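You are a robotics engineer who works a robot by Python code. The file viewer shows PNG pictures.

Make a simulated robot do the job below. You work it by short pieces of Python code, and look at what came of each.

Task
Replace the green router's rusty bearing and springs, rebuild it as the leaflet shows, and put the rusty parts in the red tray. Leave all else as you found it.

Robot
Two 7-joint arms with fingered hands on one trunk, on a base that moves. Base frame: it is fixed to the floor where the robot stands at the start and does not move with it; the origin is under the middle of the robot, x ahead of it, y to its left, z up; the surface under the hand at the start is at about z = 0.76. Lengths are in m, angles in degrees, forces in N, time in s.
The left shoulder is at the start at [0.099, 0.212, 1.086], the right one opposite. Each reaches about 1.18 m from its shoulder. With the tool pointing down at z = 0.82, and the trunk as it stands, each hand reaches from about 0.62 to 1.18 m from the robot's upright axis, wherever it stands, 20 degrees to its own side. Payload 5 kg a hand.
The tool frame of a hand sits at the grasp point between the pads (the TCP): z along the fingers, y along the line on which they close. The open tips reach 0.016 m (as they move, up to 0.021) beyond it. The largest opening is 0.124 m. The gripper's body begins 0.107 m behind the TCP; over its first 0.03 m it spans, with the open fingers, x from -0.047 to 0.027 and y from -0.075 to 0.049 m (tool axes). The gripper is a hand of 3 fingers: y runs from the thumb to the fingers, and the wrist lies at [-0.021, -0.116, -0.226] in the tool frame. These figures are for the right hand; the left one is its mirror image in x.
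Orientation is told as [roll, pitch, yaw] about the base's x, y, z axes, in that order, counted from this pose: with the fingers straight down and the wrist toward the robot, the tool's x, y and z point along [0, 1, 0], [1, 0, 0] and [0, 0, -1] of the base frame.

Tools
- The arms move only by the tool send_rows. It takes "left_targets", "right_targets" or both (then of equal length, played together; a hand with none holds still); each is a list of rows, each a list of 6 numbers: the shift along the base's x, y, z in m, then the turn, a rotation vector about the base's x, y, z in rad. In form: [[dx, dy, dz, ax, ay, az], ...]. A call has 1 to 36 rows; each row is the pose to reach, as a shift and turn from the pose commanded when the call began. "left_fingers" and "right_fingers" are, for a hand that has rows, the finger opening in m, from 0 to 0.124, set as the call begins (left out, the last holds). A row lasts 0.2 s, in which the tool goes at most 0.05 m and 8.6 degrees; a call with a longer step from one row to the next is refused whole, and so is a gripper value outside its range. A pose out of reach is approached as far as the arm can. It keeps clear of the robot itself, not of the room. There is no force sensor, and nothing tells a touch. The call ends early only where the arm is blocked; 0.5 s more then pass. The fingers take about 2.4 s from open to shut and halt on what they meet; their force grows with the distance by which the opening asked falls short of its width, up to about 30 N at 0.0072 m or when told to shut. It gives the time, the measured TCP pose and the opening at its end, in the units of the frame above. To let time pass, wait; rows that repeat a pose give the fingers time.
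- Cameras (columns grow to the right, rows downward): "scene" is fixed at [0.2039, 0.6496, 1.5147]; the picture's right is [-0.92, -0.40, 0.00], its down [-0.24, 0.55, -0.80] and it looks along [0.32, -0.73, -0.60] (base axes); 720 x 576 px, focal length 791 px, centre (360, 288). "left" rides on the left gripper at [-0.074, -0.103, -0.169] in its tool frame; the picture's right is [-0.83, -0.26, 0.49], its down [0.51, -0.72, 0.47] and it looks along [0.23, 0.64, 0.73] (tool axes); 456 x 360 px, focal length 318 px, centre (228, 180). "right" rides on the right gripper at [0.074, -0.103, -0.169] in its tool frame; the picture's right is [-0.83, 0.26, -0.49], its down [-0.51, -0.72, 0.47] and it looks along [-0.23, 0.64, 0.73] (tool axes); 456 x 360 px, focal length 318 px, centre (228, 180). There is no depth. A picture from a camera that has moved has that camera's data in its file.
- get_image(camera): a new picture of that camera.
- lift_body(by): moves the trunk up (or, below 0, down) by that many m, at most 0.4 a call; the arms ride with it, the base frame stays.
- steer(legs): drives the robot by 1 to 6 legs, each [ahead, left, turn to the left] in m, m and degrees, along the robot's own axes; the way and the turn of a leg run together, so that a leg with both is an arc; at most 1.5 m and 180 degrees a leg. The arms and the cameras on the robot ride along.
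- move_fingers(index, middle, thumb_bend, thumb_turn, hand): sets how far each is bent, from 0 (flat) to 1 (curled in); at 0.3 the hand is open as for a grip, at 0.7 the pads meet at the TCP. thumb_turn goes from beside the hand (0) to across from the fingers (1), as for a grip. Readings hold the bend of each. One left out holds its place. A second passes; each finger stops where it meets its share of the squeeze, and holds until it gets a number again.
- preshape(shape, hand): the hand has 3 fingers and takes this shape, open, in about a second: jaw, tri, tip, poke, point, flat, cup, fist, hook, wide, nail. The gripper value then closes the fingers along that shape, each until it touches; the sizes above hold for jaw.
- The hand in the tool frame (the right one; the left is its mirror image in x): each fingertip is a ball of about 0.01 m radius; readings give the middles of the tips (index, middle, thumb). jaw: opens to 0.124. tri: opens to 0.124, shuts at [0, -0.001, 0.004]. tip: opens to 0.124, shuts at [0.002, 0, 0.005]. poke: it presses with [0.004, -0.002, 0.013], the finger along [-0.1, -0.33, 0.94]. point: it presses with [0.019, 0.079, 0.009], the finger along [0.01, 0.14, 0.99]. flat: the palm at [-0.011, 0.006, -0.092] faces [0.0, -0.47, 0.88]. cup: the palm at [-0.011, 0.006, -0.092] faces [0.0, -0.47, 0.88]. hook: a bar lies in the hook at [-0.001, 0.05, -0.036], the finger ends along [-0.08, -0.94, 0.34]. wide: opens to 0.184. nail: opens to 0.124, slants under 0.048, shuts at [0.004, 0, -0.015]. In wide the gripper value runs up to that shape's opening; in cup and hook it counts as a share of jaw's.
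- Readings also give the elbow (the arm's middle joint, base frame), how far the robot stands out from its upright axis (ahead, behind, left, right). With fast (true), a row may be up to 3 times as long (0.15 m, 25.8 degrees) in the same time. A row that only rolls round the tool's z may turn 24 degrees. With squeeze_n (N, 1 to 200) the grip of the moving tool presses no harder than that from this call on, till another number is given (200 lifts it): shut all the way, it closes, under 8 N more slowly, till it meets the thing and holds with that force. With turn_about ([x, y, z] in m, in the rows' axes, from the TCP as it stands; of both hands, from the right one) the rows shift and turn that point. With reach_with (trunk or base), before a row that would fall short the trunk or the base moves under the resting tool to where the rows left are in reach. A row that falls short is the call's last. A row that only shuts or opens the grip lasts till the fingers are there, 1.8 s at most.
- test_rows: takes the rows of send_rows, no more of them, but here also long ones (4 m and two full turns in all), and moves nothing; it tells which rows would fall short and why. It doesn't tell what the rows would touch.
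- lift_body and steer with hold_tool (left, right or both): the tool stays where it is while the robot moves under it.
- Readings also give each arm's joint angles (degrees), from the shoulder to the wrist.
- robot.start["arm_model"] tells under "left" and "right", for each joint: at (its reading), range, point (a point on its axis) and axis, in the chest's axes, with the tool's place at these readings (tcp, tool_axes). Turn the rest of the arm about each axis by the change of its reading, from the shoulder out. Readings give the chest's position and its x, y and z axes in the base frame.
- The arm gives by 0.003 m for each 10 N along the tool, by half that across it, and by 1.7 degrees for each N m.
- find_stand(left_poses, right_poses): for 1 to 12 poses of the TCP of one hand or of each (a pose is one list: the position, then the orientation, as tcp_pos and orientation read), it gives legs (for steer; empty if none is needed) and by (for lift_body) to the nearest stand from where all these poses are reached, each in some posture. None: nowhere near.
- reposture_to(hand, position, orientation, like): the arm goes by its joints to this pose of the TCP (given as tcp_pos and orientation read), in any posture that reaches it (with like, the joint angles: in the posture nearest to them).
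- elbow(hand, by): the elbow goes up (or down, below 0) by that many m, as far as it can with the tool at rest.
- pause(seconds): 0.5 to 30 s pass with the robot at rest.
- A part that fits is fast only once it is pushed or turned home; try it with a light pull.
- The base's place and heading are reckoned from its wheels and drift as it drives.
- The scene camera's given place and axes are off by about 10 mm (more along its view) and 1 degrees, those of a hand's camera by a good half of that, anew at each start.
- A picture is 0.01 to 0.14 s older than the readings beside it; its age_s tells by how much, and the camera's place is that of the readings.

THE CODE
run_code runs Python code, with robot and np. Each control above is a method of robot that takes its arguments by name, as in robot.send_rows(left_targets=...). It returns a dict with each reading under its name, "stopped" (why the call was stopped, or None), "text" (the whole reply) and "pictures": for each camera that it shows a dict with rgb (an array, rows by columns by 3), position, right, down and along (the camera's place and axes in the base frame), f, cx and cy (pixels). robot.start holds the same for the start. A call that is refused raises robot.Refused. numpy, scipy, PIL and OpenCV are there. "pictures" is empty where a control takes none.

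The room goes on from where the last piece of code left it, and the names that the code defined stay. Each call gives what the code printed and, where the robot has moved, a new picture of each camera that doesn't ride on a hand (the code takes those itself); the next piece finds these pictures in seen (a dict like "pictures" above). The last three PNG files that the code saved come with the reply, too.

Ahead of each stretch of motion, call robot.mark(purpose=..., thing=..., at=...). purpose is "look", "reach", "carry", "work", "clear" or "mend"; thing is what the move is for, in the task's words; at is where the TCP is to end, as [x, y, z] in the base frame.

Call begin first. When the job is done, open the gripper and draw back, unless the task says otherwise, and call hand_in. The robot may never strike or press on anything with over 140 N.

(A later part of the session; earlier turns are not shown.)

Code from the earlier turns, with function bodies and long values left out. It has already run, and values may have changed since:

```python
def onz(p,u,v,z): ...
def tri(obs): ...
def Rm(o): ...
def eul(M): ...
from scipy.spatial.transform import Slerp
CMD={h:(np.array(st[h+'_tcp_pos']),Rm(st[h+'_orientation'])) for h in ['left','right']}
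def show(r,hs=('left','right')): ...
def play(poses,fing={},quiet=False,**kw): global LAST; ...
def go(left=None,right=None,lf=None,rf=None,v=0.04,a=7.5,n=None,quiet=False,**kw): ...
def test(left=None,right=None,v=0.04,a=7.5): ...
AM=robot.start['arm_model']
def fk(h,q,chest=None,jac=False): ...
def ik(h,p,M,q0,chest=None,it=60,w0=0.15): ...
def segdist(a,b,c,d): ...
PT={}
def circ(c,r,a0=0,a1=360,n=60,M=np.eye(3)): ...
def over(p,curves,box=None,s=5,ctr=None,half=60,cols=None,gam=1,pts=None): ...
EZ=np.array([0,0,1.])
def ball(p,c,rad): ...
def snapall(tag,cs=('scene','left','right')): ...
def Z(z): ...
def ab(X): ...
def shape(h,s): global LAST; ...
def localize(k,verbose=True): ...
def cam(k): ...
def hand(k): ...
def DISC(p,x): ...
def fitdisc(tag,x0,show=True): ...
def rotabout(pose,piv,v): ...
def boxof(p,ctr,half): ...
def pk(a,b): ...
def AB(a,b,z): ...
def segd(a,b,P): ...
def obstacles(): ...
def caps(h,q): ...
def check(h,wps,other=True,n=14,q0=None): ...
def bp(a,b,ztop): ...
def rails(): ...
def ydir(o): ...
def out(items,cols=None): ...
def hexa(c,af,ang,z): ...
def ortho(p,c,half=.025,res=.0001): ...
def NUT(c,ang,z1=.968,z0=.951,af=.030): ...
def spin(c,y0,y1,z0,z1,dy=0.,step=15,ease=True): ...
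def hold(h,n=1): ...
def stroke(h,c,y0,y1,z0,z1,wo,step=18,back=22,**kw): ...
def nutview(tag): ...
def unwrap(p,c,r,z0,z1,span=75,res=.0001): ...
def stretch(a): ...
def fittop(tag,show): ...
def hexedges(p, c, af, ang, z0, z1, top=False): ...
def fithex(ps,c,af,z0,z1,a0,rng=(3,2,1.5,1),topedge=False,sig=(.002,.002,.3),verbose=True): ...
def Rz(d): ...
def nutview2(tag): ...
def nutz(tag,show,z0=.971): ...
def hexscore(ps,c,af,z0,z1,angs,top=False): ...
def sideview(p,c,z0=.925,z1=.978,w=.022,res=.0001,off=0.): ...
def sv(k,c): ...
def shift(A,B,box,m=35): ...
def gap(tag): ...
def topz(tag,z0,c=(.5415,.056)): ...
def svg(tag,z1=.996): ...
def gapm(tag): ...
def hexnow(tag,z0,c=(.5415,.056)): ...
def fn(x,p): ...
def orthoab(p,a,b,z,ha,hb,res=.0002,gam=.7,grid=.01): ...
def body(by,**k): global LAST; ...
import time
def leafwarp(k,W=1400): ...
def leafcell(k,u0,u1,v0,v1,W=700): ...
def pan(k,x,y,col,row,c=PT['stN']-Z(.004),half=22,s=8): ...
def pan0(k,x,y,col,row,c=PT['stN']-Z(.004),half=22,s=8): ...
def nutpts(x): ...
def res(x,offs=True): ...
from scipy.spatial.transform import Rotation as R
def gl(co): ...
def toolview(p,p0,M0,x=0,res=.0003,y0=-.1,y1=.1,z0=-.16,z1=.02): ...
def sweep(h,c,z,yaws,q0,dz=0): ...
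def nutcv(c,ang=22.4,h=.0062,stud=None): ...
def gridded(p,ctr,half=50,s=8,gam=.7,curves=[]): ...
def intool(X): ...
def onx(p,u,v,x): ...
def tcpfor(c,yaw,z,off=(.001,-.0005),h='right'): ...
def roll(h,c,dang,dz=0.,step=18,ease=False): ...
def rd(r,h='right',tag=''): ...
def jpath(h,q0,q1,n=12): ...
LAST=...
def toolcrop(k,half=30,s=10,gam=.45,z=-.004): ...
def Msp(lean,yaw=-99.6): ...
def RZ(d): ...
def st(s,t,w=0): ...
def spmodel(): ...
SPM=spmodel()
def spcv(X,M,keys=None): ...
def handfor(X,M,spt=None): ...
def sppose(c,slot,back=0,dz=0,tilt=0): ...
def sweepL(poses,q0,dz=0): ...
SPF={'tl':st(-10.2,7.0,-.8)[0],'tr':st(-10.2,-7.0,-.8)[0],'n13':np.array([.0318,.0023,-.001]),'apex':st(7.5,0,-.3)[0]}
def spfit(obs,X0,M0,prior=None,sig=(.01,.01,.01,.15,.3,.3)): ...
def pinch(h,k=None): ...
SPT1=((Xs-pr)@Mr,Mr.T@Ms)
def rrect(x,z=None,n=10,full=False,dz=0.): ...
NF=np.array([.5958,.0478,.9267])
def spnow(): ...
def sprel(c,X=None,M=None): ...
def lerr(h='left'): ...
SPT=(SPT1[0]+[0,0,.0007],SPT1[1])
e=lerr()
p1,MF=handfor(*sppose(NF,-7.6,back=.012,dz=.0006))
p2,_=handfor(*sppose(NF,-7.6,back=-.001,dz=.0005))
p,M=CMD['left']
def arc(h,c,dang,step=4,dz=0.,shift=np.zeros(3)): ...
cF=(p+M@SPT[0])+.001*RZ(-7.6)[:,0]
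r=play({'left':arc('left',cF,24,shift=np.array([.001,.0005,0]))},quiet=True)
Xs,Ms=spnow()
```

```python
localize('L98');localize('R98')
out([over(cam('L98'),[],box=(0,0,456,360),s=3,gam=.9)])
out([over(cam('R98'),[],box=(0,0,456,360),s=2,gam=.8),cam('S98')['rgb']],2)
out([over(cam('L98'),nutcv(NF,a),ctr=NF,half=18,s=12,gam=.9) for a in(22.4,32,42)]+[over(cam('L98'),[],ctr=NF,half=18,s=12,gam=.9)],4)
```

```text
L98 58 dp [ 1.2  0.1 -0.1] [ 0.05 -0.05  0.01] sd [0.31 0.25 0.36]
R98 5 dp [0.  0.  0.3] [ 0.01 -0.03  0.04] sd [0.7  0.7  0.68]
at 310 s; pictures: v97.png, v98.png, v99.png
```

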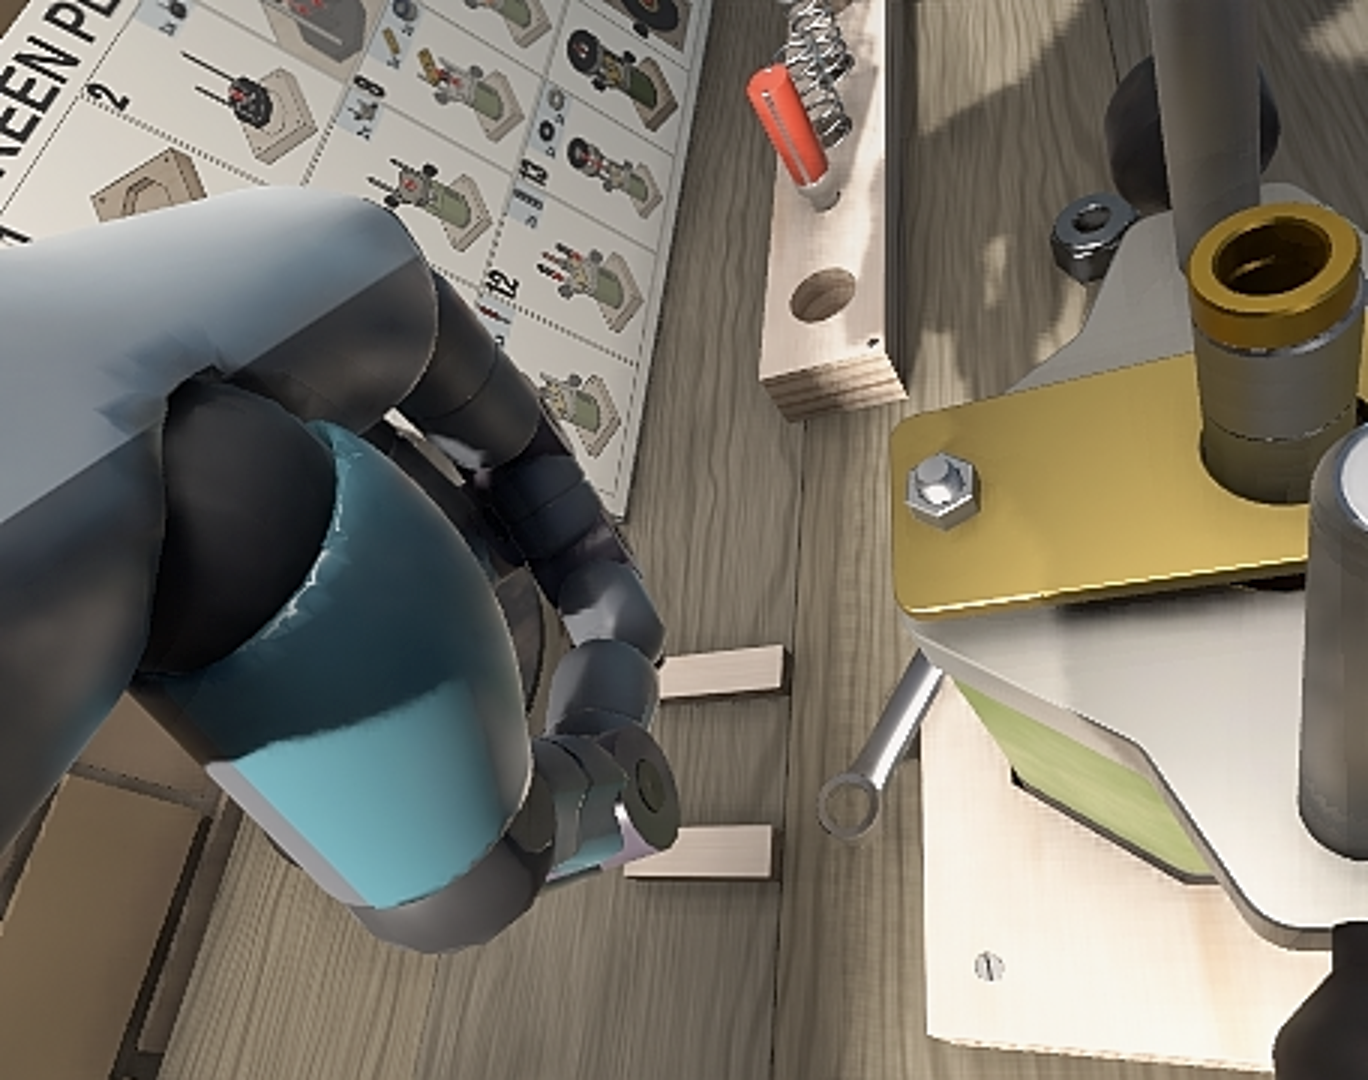

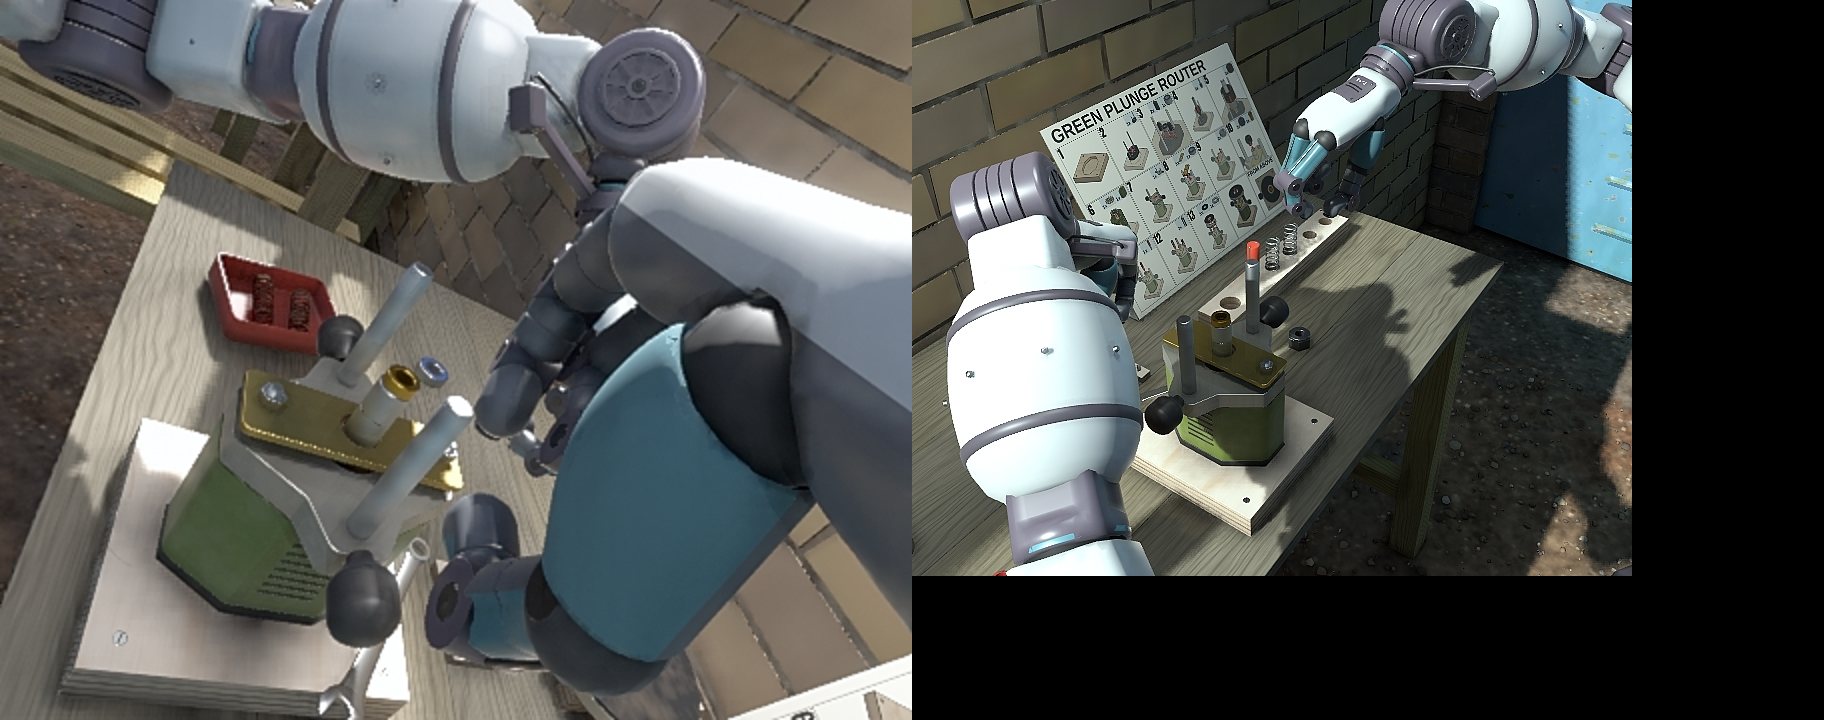

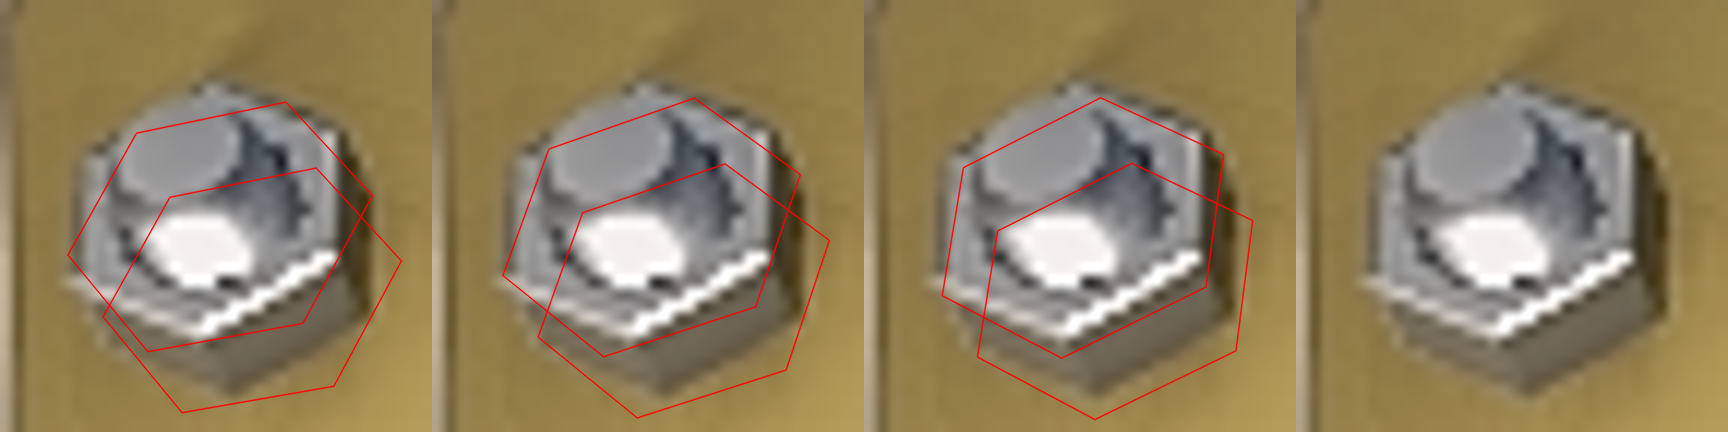

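```python
out([gridded(cam('L98'),onz(cam('L98'),292,252,.795),(36,42),10,gam=1.2),gridded(cam('R98'),onz(cam('R98'),185,312,.795),(40,48),9,gam=1.2)],2)
print({k:(ab(PT[k]).round(3),PT[k][2].round(4)) for k in['jFL','jFR','jNR','s1NL','s1NR','s2NL','s2NR','s1FL','s2FL','kFL','kFR','kNR','lTL','lBL']})
```

```text
box (256, 209, 328, 293)
box (145, 264, 225, 360)
{'jFL': (array([0.619, 0.242, 0.788]), np.float64(0.7879)), 'jFR': (array([0.621, 0.064, 0.792]), np.float64(0.7915)), 'jNR': (array([0.422, 0.059, 0.791]), np.float64(0.7909)), 's1NL': (array([0.681, 0.129, 0.768]), np.float64(0.7681)), 's1NR': (array([0.68 , 0.112, 0.769]), np.float64(0.7693)), 's2NL': (array([0.679, 0.198, 0.768]), np.float64(0.7685)), 's2NR': (array([0.678, 0.182, 0.77 ]), np.float64(0.7696)), 's1FL': (array([0.74 , 0.13 , 0.768]), np.float64(0.7685)), 's2FL': (array([0.739, 0.2  , 0.768]), np.float64(0.7679)), 'kFL': (array([ 0.691, -0.006,  0.793]), np.float64(0.793)), 'kFR': (array([ 0.699, -0.346,  0.793]), np.float64(0.7926)), 'kNR': (array([ 0.643, -0.347,  0.794]), np.float64(0.7935)), 'lTL': (array([0.921, 0.036, 1.025]), np.float64(1.0248)), 'lBL': (array([0.771, 0.035, 0.767]), np.float64(0.7666))}
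at 310 s; pictures: v100.png
```

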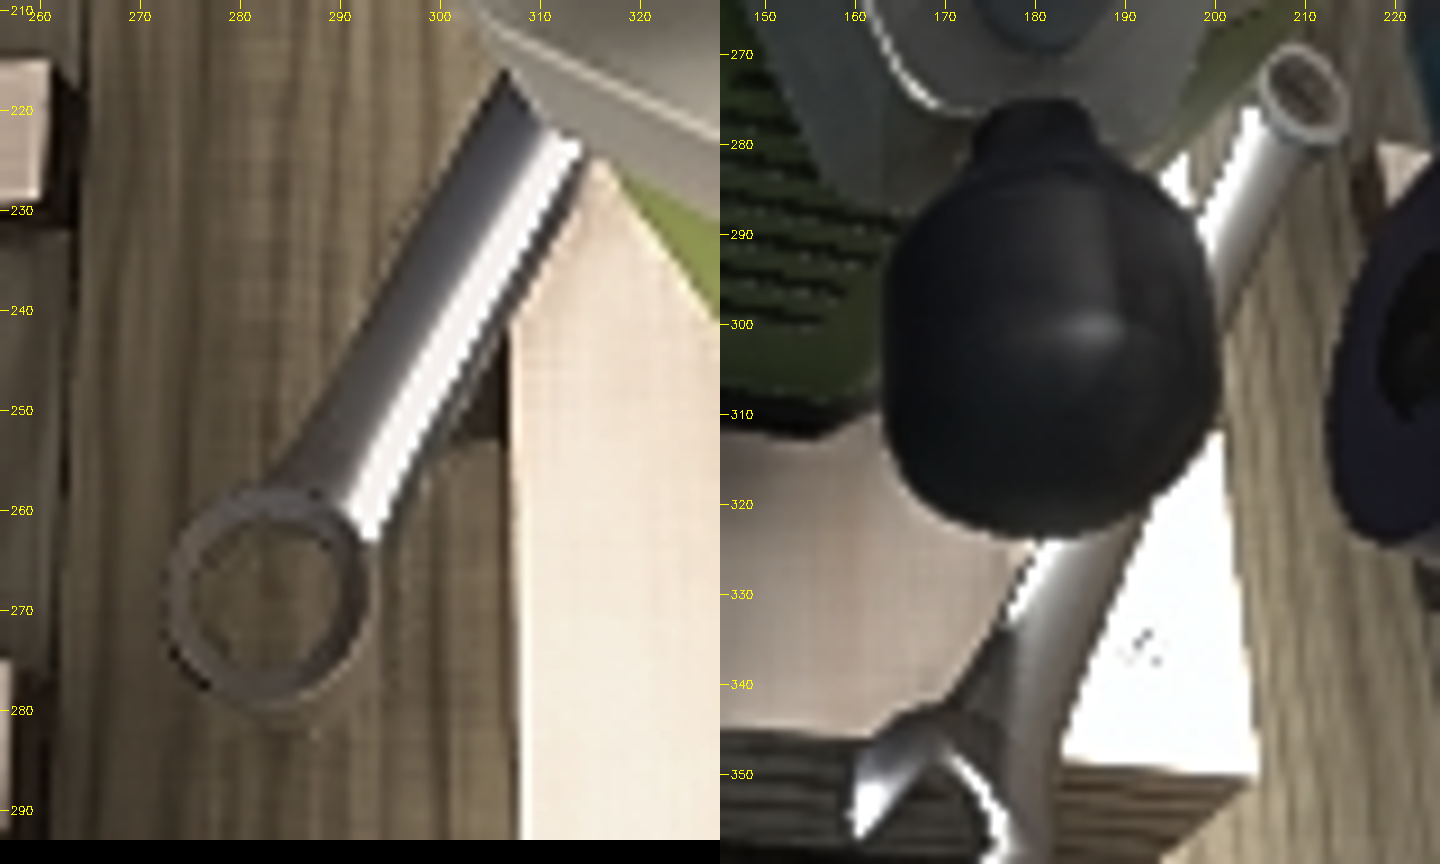

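```python
Xr,e=tri([(cam('L98'),283,269),(cam('R98'),209.7,274.5)]);print('ring',Xr,ab(Xr),e)
# face-down model: mirror v
def spflip(m): return {k:v*[1,-1,1] for k,v in m.items()}
SPMu,SPFu=SPM,dict(SPF);SPFu['ring']=np.array([.152,.0019,.0012])
SPM=spflip(SPMu);SPF=spflip(SPFu);SA=-14.3
for z in(.795,.797): 
    A_=onz(cam('R98'),169.3,347.5,z);print(z,A_,ab(A_),np.linalg.norm(A_-Xr))
A_=onz(cam('R98'),169.3,347.5,.797);d=Xr-A_;az=np.degrees(np.arctan2(d[1],d[0]));print(az)
obs=[('L98','ring',283,269),('R98','ring',209.7,274.5),('R98','apex',169.3,347.5),('R98','tr',160.4,357)]
Xs,Ms=spfit(obs,A_-RZ(az)@SPF['apex'],RZ(az),sig=(.01,.01,.001,.02,.03,.3))
out([gridded(cam('L98'),onz(cam('L98'),292,252,.795),(36,42),10,gam=1.2,curves=spcv(Xs,Ms)),gridded(cam('R98'),onz(cam('R98'),185,312,.795),(40,48),9,gam=1.2,curves=spcv(Xs,Ms))],2)
for u in(0,.07,.09,.1,.11,.12,.13,.14,.152): print(u,ab(Xs+Ms@[u,-.0019,0]).round(4))
```

```text
ring [0.6637 0.0635 0.7969] [0.6416 0.1811 0.7969] [array([-0.4, -0.2]), array([-0.2, -0. ])]
0.795 [ 0.5699 -0.0428  0.795 ] [0.5684 0.0598 0.795 ] 0.1417744779736618
0.797 [ 0.5687 -0.0436  0.797 ] [0.5673 0.0588 0.797 ] 0.14317629507385193
48.42820745723415
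res [-0.5  0.7 -0.6 -0.8  4.4  4.7 -4.4 -3.3] sd [0.0005 0.0004 0.0007 0.0197 0.007  0.0044]
X [ 0.5645 -0.0513  0.7983] roll,pitch,yaw [ 0.1  0.9 50. ]
box (256, 209, 328, 293)
box (145, 264, 225, 360)
0 [0.5662 0.0496 0.7983]
0.07 [0.6009 0.1104 0.7971]
0.09 [0.6107 0.1278 0.7968]
0.1 [0.6157 0.1364 0.7966]
0.11 [0.6206 0.1451 0.7965]
0.12 [0.6256 0.1538 0.7963]
0.13 [0.6305 0.1625 0.7961]
0.14 [0.6355 0.1712 0.796 ]
0.152 [0.6414 0.1816 0.7958]
at 310 s; pictures: v101.png
```

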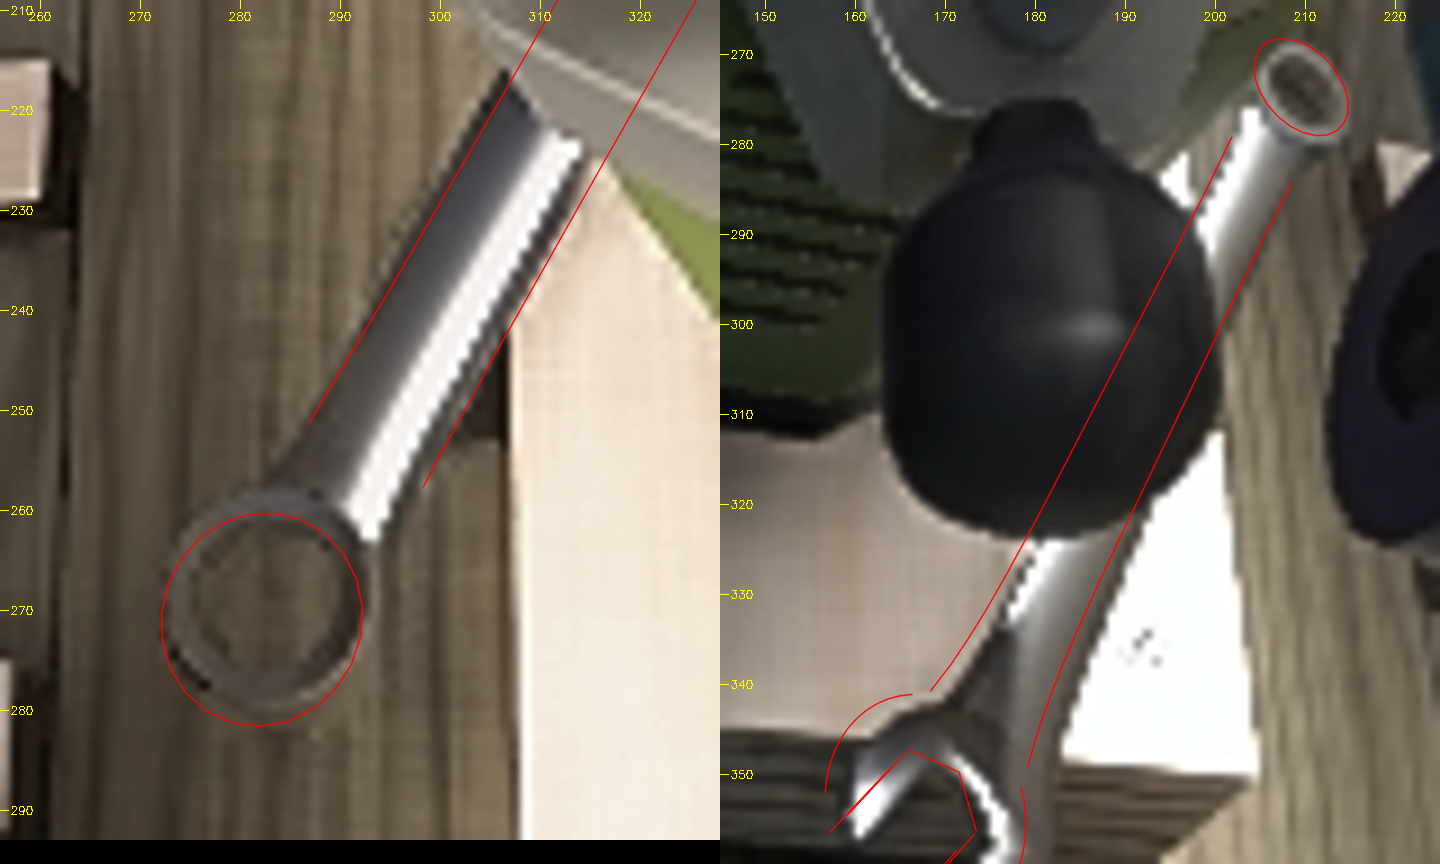

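```python
SPM,SPF,SA=SPMu,SPFu,14.3
SPM['ring']=circ([.1515,.0019,.0012],.010,n=24);SPF['ring']=np.array([.1515,.0019,.0012]);WM=-.00275  # mid-plane
azS=48.6;u_=RZ(azS)[:,0];w_=-EZ;Mpk_s=np.c_[u_,np.cross(w_,u_),w_]
ringc=np.r_[Xr[:2],.7932]
MPK=Rm([0,0,104.7]);POR=np.array([.001,-.001,.0045])
pPK=ringc+Z(.0008)-MPK@POR
RT_M=MPK.T@Mpk_s;RT_ring=(ringc-pPK)@MPK
LEAN=10;UG=.110
LT_M=R.from_euler('y',LEAN,degrees=True).as_matrix().T@np.diag([1,-1,-1.])
print(LT_M,Msp(LEAN,-90).T)
def handover(G,Ms_):
    ML=Ms_@LT_M.T;pL=G-ML@[0,0,.0025];ring=G+Ms_[:,0]*(.1515-UG);MR=Ms_@RT_M.T;pR=ring-MR@RT_ring
    return (pL,ML),(pR,MR)
qL0=np.array(LAST['left_joint angles']);qR0,e=ik('right',pPK,MPK,LAST['right_joint angles'],w0=.03);print('pick',qR0.round(),e)
O=obstacles();rg=np.array(AM['left']['range']);resl=[]
for G in([.55,.1,1.12],[.65,.1,1.1],[.62,0.03,1.12],[.66,.18,1.08]):
  for az in(-30,-10,10,30):
    for rollc in(0,30,60):
      for el in(-20,0,20):
        # w toward the left, u forward; rolled about w, tilted about the forward axis
        M0=np.c_[[1,0,0],[0,0,-1],[0,1,0]].astype(float)
        Ms_=RZ(az)@R.from_euler('x',el,degrees=True).as_matrix()@R.from_euler('y',rollc,degrees=True).as_matrix()@M0
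        (pL,ML),(pR,MR)=handover(np.array(G),Ms_)
        o=[]
        for h,p,M,q in(('left',pL,ML,qL0),('right',pR,MR,qR0)):
            p0,M0_=fk(h,q);sl_=Slerp([0,1],R.from_matrix([M0_,M]));qq=q.copy();tv=0;em=0
            for s in np.linspace(.125,1,8):
                q2,e=ik(h,p0+(p-p0)*s,sl_([s])[0].as_matrix(),qq,it=14,w0=.03);tv+=np.abs(q2-qq).max();qq=q2;em=max(em,e)
            cl=min(segd(a,b,P).min()-r for _,a,b,r in caps(h,qq) for P in O.values());tb=min(min(a[2],b[2])-r-.761 for _,a,b,r in caps(h,qq))
            o.append((tv,em,min(cl,tb),np.minimum(qq-rg[:,0],rg[:,1]-qq).min(),qq.round()))
        if max(o[0][1],o[1][1])<.003 and min(o[0][2],o[1][2])>.02: resl.append((round(max(o[0][0],o[1][0])),round(min(o[0][3],o[1][3])),round(min(o[0][2],o[1][2]),3),G,az,rollc,el,o[0][4],o[1][4]))
for x in sorted(resl,key=lambda x:x[0])[:14]: print(x)
```

```text
[[ 0.9848  0.      0.1736]
 [ 0.     -1.      0.    ]
 [ 0.1736  0.     -0.9848]] [[ 0.9848  0.      0.1736]
 [ 0.     -1.      0.    ]
 [ 0.1736  0.     -0.9848]]
pick [116.  24. -79.  79. 109. -72. -55.] 2.7755575615628914e-16
(141, 11, np.float64(0.022), [0.62, 0.03, 1.12], -30, 60, 20, array([ 92.,  29., -22.,  96., 110., -68.,  12.]), array([114.,  45., -88., 126., 153.,  60.,  23.]))
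at 310 s; pictures: none, as the robot has not moved
```

```python
def armclear(h,q):
    cs=caps(h,q);return min(min(segd(a,b,P).min()-r for _,a,b,r in cs for P in O.values()),min(min(a[2],b[2])-r-.761 for _,a,b,r in cs))
def pairclear(qL,qR):
    return min(segdist(a,b,c,d)-r-r2 for _,a,b,r in caps('left',qL) for _,c,d,r2 in caps('right',qR))
rs=np.random.RandomState(1);resl=[]
pUP=pPK+[0,-.03,.2];qR1,e=ik('right',pUP,MPK,qR0,w0=.03);print(qR1.round())
t0=time.time()
while time.time()-t0<75:
    # sample the right arm in joint space, derive the left from it
    qR=np.array([rs.uniform(70,140),rs.uniform(15,75),rs.uniform(-100,-20),rs.uniform(70,135),rs.uniform(-110,150),rs.uniform(-105,105),rs.uniform(-150,150)])
    pR,MR=fk('right',qR)
    if not(.42<pR[0]<.72 and -.2<pR[1]<.2 and 1.03<pR[2]<1.26): continue
    Ms_=MR@RT_M;ML=Ms_@LT_M.T
    if ML[2,2]>-.3 or ML[0,2]<-.35 or ML[1,2]>.25: continue
    yl=np.degrees(np.arctan2(ML[1,1],ML[0,1]))
    if not -150<yl<30: continue
    G=pR+MR@RT_ring-Ms_[:,0]*(.1515-UG);pL=G-ML@[0,0,.0025]
    qL,e=ik('left',pL,ML,qL0,it=40,w0=.05)
    if e>.001: continue
    mL=np.minimum(qL-rg[:,0],rg[:,1]-qL).min()
    if mL<10 or qL[5]>-25: continue
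    c=min(armclear('left',qL),armclear('right',qR))
    if c<.03: continue
    resl.append((round(np.abs(qR-qR1).max()),round(np.abs(qL-qL0).max()),round(np.degrees(R.from_matrix(MR@MPK.T).magnitude())),round(mL),round(c,3),round(pairclear(qL,qR),3),G.round(2),ML[:,2].round(2),round(yl),qL.round(),qR.round()))
print(len(resl))
for x in sorted(resl,key=lambda x:x[0]+.5*x[1])[:16]: print(*x)
```

```text
[127.  25. -72.  78. 115. -84. -50.]
201
88 58 139 36 0.053 0.12 [ 0.62 -0.17  1.25] [-0.01 -0.87 -0.49] -30 [104.  13. -30. 102.  71. -55.  34.] [ 87.  59. -38. 115. 138.   4.  35.]
113 44 134 31 0.062 0.12 [0.6  0.05 1.24] [ 0.18 -0.81 -0.56] -34 [ 97.  34. -17. 113.  85. -59.  20.] [108.  41. -70. 112. 111.  29.  52.]
120 44 147 37 0.052 0.12 [ 0.62 -0.17  1.26] [ 0.07 -0.66 -0.75] -51 [114.  14. -35.  97.  75. -67.  20.] [ 87.  51. -44. 113.  98.  29.  71.]
93 106 168 15 0.102 0.12 [ 0.66 -0.17  1.21] [-0.34 -0.29 -0.89] 18 [ 153.    6.  -83.   63.   99. -100.   82.] [  91.   60.  -49.  118.   34.    9. -135.]
137 22 143 39 0.068 0.12 [ 0.61 -0.13  1.2 ] [ 0.04 -0.72 -0.69] -68 [103.  16. -28. 100.  88. -64.  -3.] [101.  54. -71. 112.  97.  53.  60.]
128 44 161 35 0.116 0.12 [ 0.63 -0.18  1.27] [-0.15 -0.56 -0.81] -51 [123.  12. -38.  83.  87. -75.  20.] [103.  58. -63. 120. 133.  44.  55.]
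108 84 146 21 0.055 0.12 [ 0.53 -0.11  1.21] [ 0.1  -0.73 -0.67] -24 [107.  25. -34. 123.  61. -72.  60.] [ 80.  58. -42. 129. 122.  15.  59.]
113 79 143 31 0.079 0.12 [ 0.59 -0.13  1.22] [ 0.05 -0.84 -0.55] -19 [103.  20. -31. 113.  61. -63.  55.] [ 95.  63. -52. 120. 123.   7.  63.]
95 116 135 21 0.049 0.12 [ 0.65 -0.02  1.16] [ 0.43 -0.75 -0.5 ] 20 [ 98.  26. -33. 123.  31. -81.  92.] [100.  43. -54.  95. 150. -39.  46.]
120 66 144 21 0.065 0.12 [0.53 0.01 1.24] [ 0.23 -0.63 -0.74] -33 [109.  37. -27. 123.  74. -72.  42.] [100.  43. -66. 122. 109.  36.  62.]
115 78 160 40 0.139 0.12 [ 0.55 -0.17  1.27] [-0.14 -0.68 -0.72] -32 [119.  17. -38. 103.  77. -74.  54.] [114.  72. -73. 132. 147.  31.  58.]
131 49 148 41 0.057 0.12 [ 0.67 -0.03  1.14] [ 0.05 -0.72 -0.69] -32 [ 99.  27. -28. 103.  77. -63.  25.] [120.  46. -98. 107. 107.  47.  80.]
137 39 127 36 0.038 0.12 [0.59 0.11 1.26] [ 0.39 -0.74 -0.55] -87 [ 96.  33.  -9. 108. 102. -65. -26.] [109.  24. -71.  92.  72.  53.  62.]
103 110 170 27 0.119 0.12 [ 0.69 -0.16  1.19] [-0.06 -0.56 -0.82] 5 [132.  16. -59.  87.  70. -88.  86.] [ 103.   60.  -65.  107.   18.   19. -144.]
142 34 153 42 0.114 0.12 [ 0.6  -0.03  1.26] [-0.26 -0.74 -0.62] -55 [108.  22. -24.  93. 105. -73.  10.] [115.  49. -75. 127. 147.  58.  22.]
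100 119 178 24 0.119 0.12 [0.65 0.02 1.23] [-0.16 -0.69 -0.71] 16 [138.  36. -61.  91.  93. -91.  95.] [ 137.   51.  -94.  113.   15.    9. -116.]
at 310 s; pictures: none, as the robot has not moved
```

```python
pR_,MR_=fk('right',np.array([120.,46,-98,107,107,47,80]));MsH=MR_@RT_M;GH=np.array([.64,-.06,1.17])
(pLH,MLH),(pRH,MRH)=handover(GH,MsH)
print(pLH,eul(MLH),MLH[:,2],pRH,eul(MRH),MsH.round(2))
qRH,e=ik('right',pRH,MRH,[110,50,-80,110,-75,-50,-105],w0=.03);print(qRH.round(),e,armclear('right',qRH))
qLH,e=ik('left',pLH,MLH,[99,27,-28,103,77,-63,25],w0=.03);print(qLH.round(),e,armclear('left',qLH))
LW=(np.array([.60,.20,1.14]),Rm([-20,0,-50]))
pL,ML=CMD['left']
wl=[(pL+[0,.02,.07],ML),LW]
wr=[(np.array([.62,-.07,1.04]),Rm([0,-8,92])),(pPK+[.012,0,.19],MPK),(pPK+Z(.06),MPK),(pPK+Z(.035),MPK,.012)]
check('left',wl);check('right',wr)
test(left=wl,right=wr)
```

```text
[ 0.6399 -0.0582  1.1717] [-36.4947 -31.4068 -31.1706] [ 0.0506 -0.7257 -0.6861] [ 0.669  -0.0475  1.1405] [126.1435  -5.006   -8.5   ] [[ 0.68 -0.73  0.07]
 [ 0.39  0.44  0.81]
 [-0.62 -0.52  0.59]]
[ 111.   52.  -83.  113.  -73.  -37. -104.] 2.9052345828309734e-16 0.09118581957659955
[102.  26. -30. 107.  74. -64.  32.] 0.0 0.07984520798837025
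left ikerr 0.0 [127.  51. -57.  92. 113. -87.   4.] {}
right ikerr 0.0 [116.  24. -76.  79. 108. -75. -53.] {'body': (0.021, 'hand'), 'other': (-0.074, 'hand')}
every row is in reach
left fingertips at the last pose, as now bent (base frame): [[0.601, 0.196, 1.158], [0.625, 0.226, 1.204], [0.598, 0.21, 1.159]]
right fingertips at the last pose, as now bent (base frame): [[0.654, 0.086, 0.849], [0.678, 0.065, 0.891], [0.667, 0.043, 0.85]]
at 310 s; pictures: scene
```

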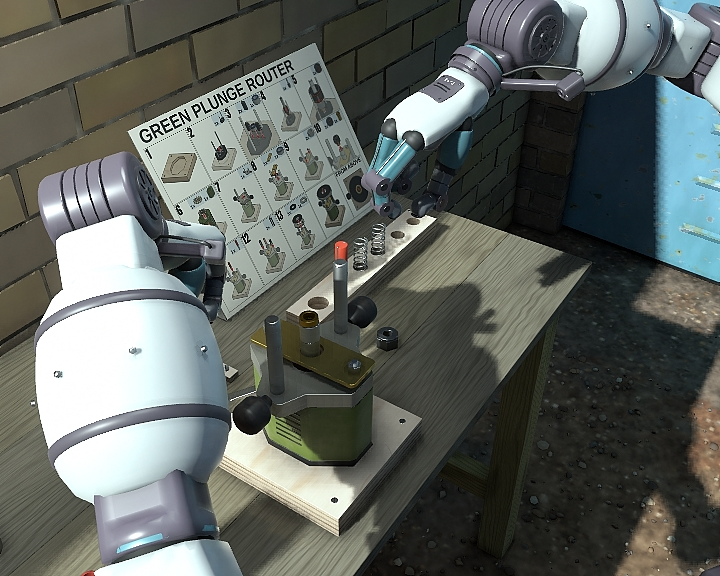

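```python
robot.mark(purpose='mend',thing='fallen spanner',at=[float(x) for x in pPK])
shape('right','tip')
LW=(np.array([.58,.23,1.14]),Rm([-20,0,-50]))
pL,ML=CMD['left'];pR,MR=CMD['right']
r=go(left=[(pL+[0,.02,.07],ML),LW],right=[(pR+[.03,-.01,.03],MR),(np.array([.62,-.08,1.05]),Rm([0,-8,92]))],rf=.034,lf=.05,quiet=True,squeeze_n=200);show(r)
wr=[(pPK+[.012,0,.17],MPK),(pPK+[.004,0,.06],MPK),(pPK+Z(.03),MPK,.012)]
check('right',wr)
r=go(right=wr,quiet=True);rd(r)
snapall(99);localize('R99');ph,Mh=hand('R99');print(ph,eul(Mh),'want',pPK+Z(.03))
tp2=ph+np.array(LAST['right_fingertips'])@Mh.T;print(tp2)
Xd=ringc-Mpk_s@[.1515,.0019,WM]
def spcv2(X,M,keys=None):
    return spcv(X,M,keys)
under=lambda X,M:[X+(SPM[k]*[1,1,0]+[0,0,2*WM+(-.0012 if k=='ring' else .0006)])@M.T for k in('hl','hr','ol','or','wl','wr','bl','br','ring')]
out([over(cam('R99'),under(Xd,Mpk_s)+[ball(cam('R99'),t,.01) for t in tp2[[0,2]]],box=(0,0,456,360),s=3,gam=.8)])
```

```text
right tip 0.1187 [[0.0004, 0.0713, 0.0029], [-0.0128, -0.0046, -0.0571], [0.0008, -0.0702, 0.0027]]
t 313.1 stopped: None
left [0.5777, 0.2315, 1.1394] [-19.8, -0.2, -50.2] w 0.0498 q [114.9, 48.4, -36.1, 94.6, 105.9, -98.4, 6.9] err [-2.3  1.5 -0.6]
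right [0.6185, -0.0788, 1.0525] [-0.1, -8.1, 92.1] w 0.0317 q [128.0, 43.0, -69.1, 92.1, 121.2, -77.1, -40.1] err [-1.5  1.2  2.5]
right ikerr 0.0 [116.  24. -76.  79. 108. -75. -53.] {'body': (0.02, 'hand'), 'other': (0.074, 'hand')}
 t 315.9 w 0.0324 [0.6624, 0.0663, 0.8306] [0.0, 0.1, 104.7] err [-2.   1.6  2.1] [0.0018, 0.0269, 0.0053] [0.0, -0.0286, 0.0039] None 
R99 no matches
[0.6628 0.0662 0.8283] [  0.0488   0.0839 104.5945] want [0.6644 0.0647 0.8285]
[[0.6543 0.0918 0.8229]
 [0.6752 0.0654 0.8832]
 [0.67   0.0386 0.8244]]
at 316 s; pictures: scene, v102.png
```

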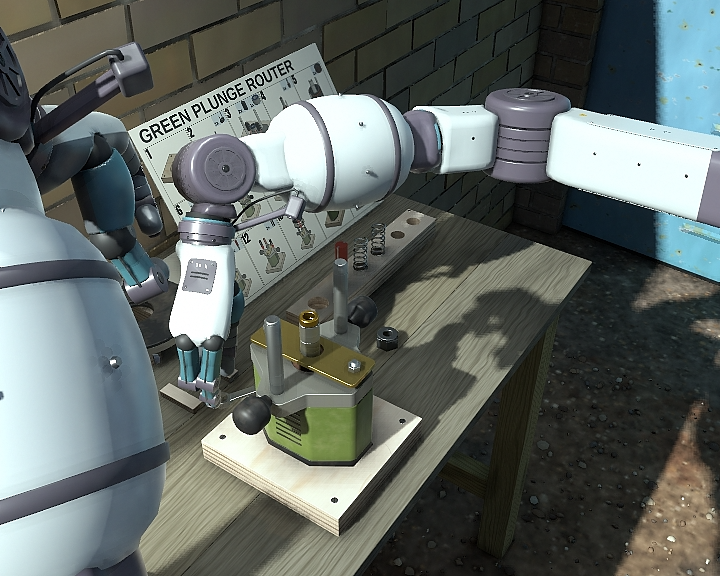

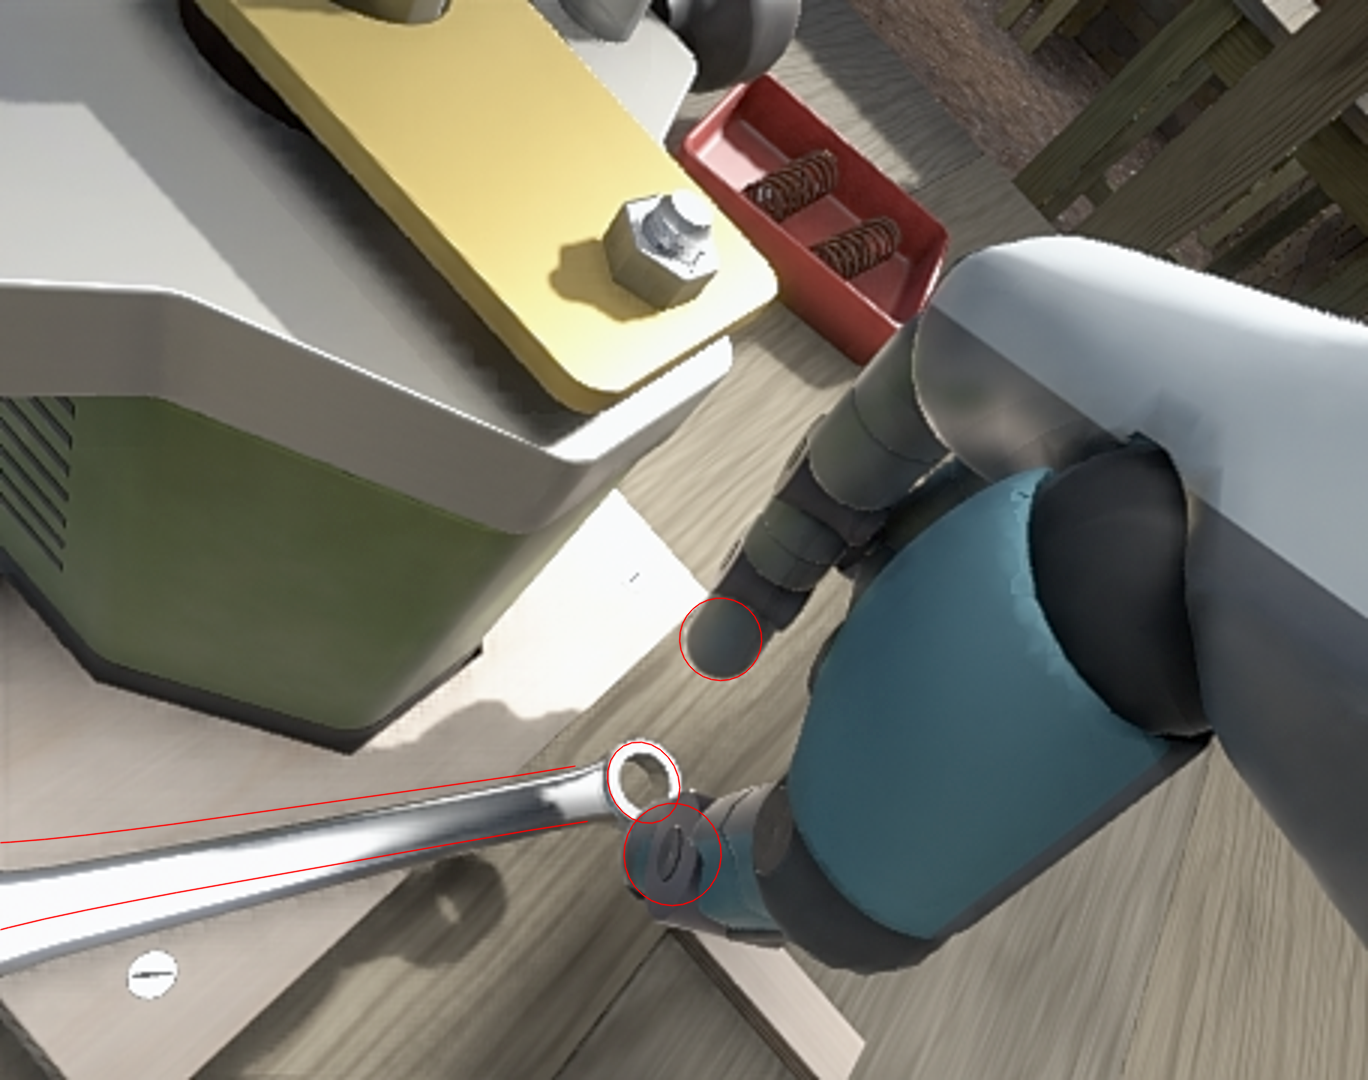

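```python
p,M=CMD['right'];d=pPK+Z(.03)-ph;print(d)
r=go(right=[(p+d*[1,1,0]-Z(.015),M,.008),(p+d-Z(.03),M,.005)],rf=.028,quiet=True);rd(r)
snapall(100,('scene','right'));ph,Mh=hand('R100');print(ph,eul(Mh),'want',pPK)
tp2=ph+np.array(LAST['right_fingertips'])@Mh.T;print(tp2)
Xr2,e=tri([(cam('L98'),283,269),(cam('R98'),209.7,274.5),(cam('R99'),214.7,259.8)]);print(Xr2,e)
out([over(cam('R100'),under(Xd,Mpk_s)+[ball(cam('R100'),t,.01) for t in tp2[[0,2]]],box=(120,170,320,320),s=5,gam=.8),over(cam('S100'),under(Xd,Mpk_s),ctr=ringc,half=40,s=8,gam=.6)],2)
```

```text
[ 0.0016 -0.0015  0.0002]
 t 317.6 w 0.0276 [0.6659, 0.0645, 0.7992] [0.0, 0.0, 104.7] err [-0.1  1.3  0.5] [0.0019, 0.0224, 0.0046] [-0.0002, -0.0248, 0.0027] None 
[0.6645 0.0664 0.7999] [ -0.0373   0.0375 104.669 ] want [0.6644 0.0647 0.7985]
[[0.657  0.0876 0.7953]
 [0.6777 0.0652 0.8573]
 [0.671  0.0425 0.7972]]
[0.6634 0.0636 0.7972] [array([-0.2, -0.2]), array([-0.2, -0.2]), array([-0. ,  0.5])]
at 318 s; pictures: scene, v103.png
```

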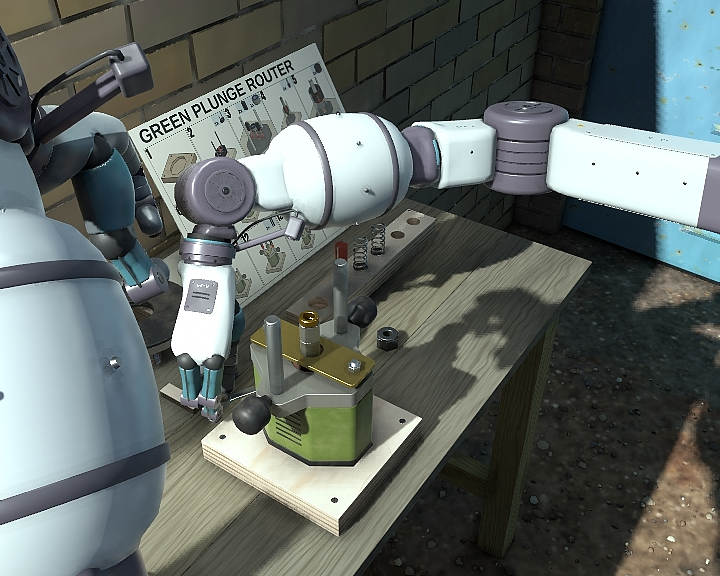

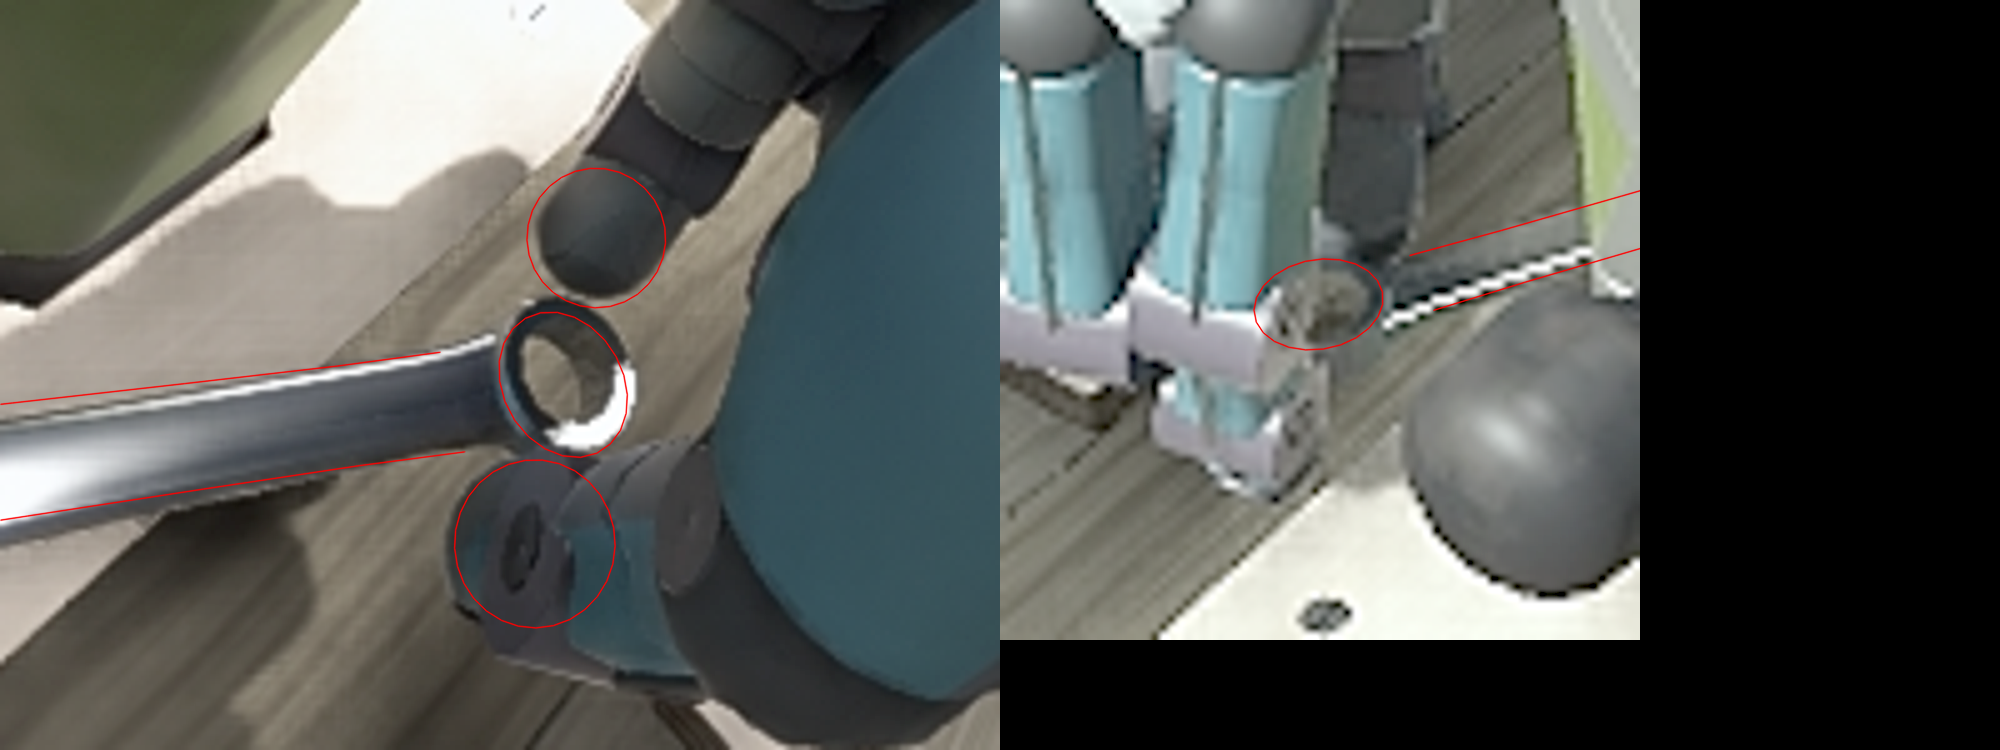

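```python
p,M=CMD['right'];p=p+[0,-.0005,-.0025]
r=play({'right':[(p,M),(p,M)]},quiet=True);rd(r)
r=play({'right':hold('right',1)},{'right':0.},quiet=True,squeeze_n=25);rd(r)
snapall(101,('scene','right'))
r=play({'right':[(p+Z(z),M) for z in(.004,.008,.012)]},quiet=True);rd(r)
snapall(102,('scene','right'))
out([over(cam(k),[],box=(0,170,300,340),s=3,gam=.8) for k in['R101','R102']]+[over(cam(k),[],ctr=ringc,half=(55,32),s=8,gam=.6) for k in['S101','S102']],2)
```

```text
t 318.4 w 0.0276 [0.6653, 0.0634, 0.7965] [0.0, 0.0, 104.7] err [-0.7  0.7  0.3] [0.0019, 0.0224, 0.0046] [-0.0002, -0.0248, 0.0027] None 
 t 319.7 w 0.0162 [0.6655, 0.0634, 0.7964] [0.0, 0.0, 104.7] err [-0.5  0.7  0.2] [0.0041, 0.0068, 0.0014] [-0.0013, -0.0071, -0.0002] None 
 t 321.3 w 0.0001 [0.6663, 0.0625, 0.8081] [0.0, 0.1, 104.7] err [ 0.3 -0.2 -0.1] [0.0037, 0.0068, 0.0054] [-0.0016, -0.0055, 0.0032] None
at 321 s; pictures: scene, v104.png
```

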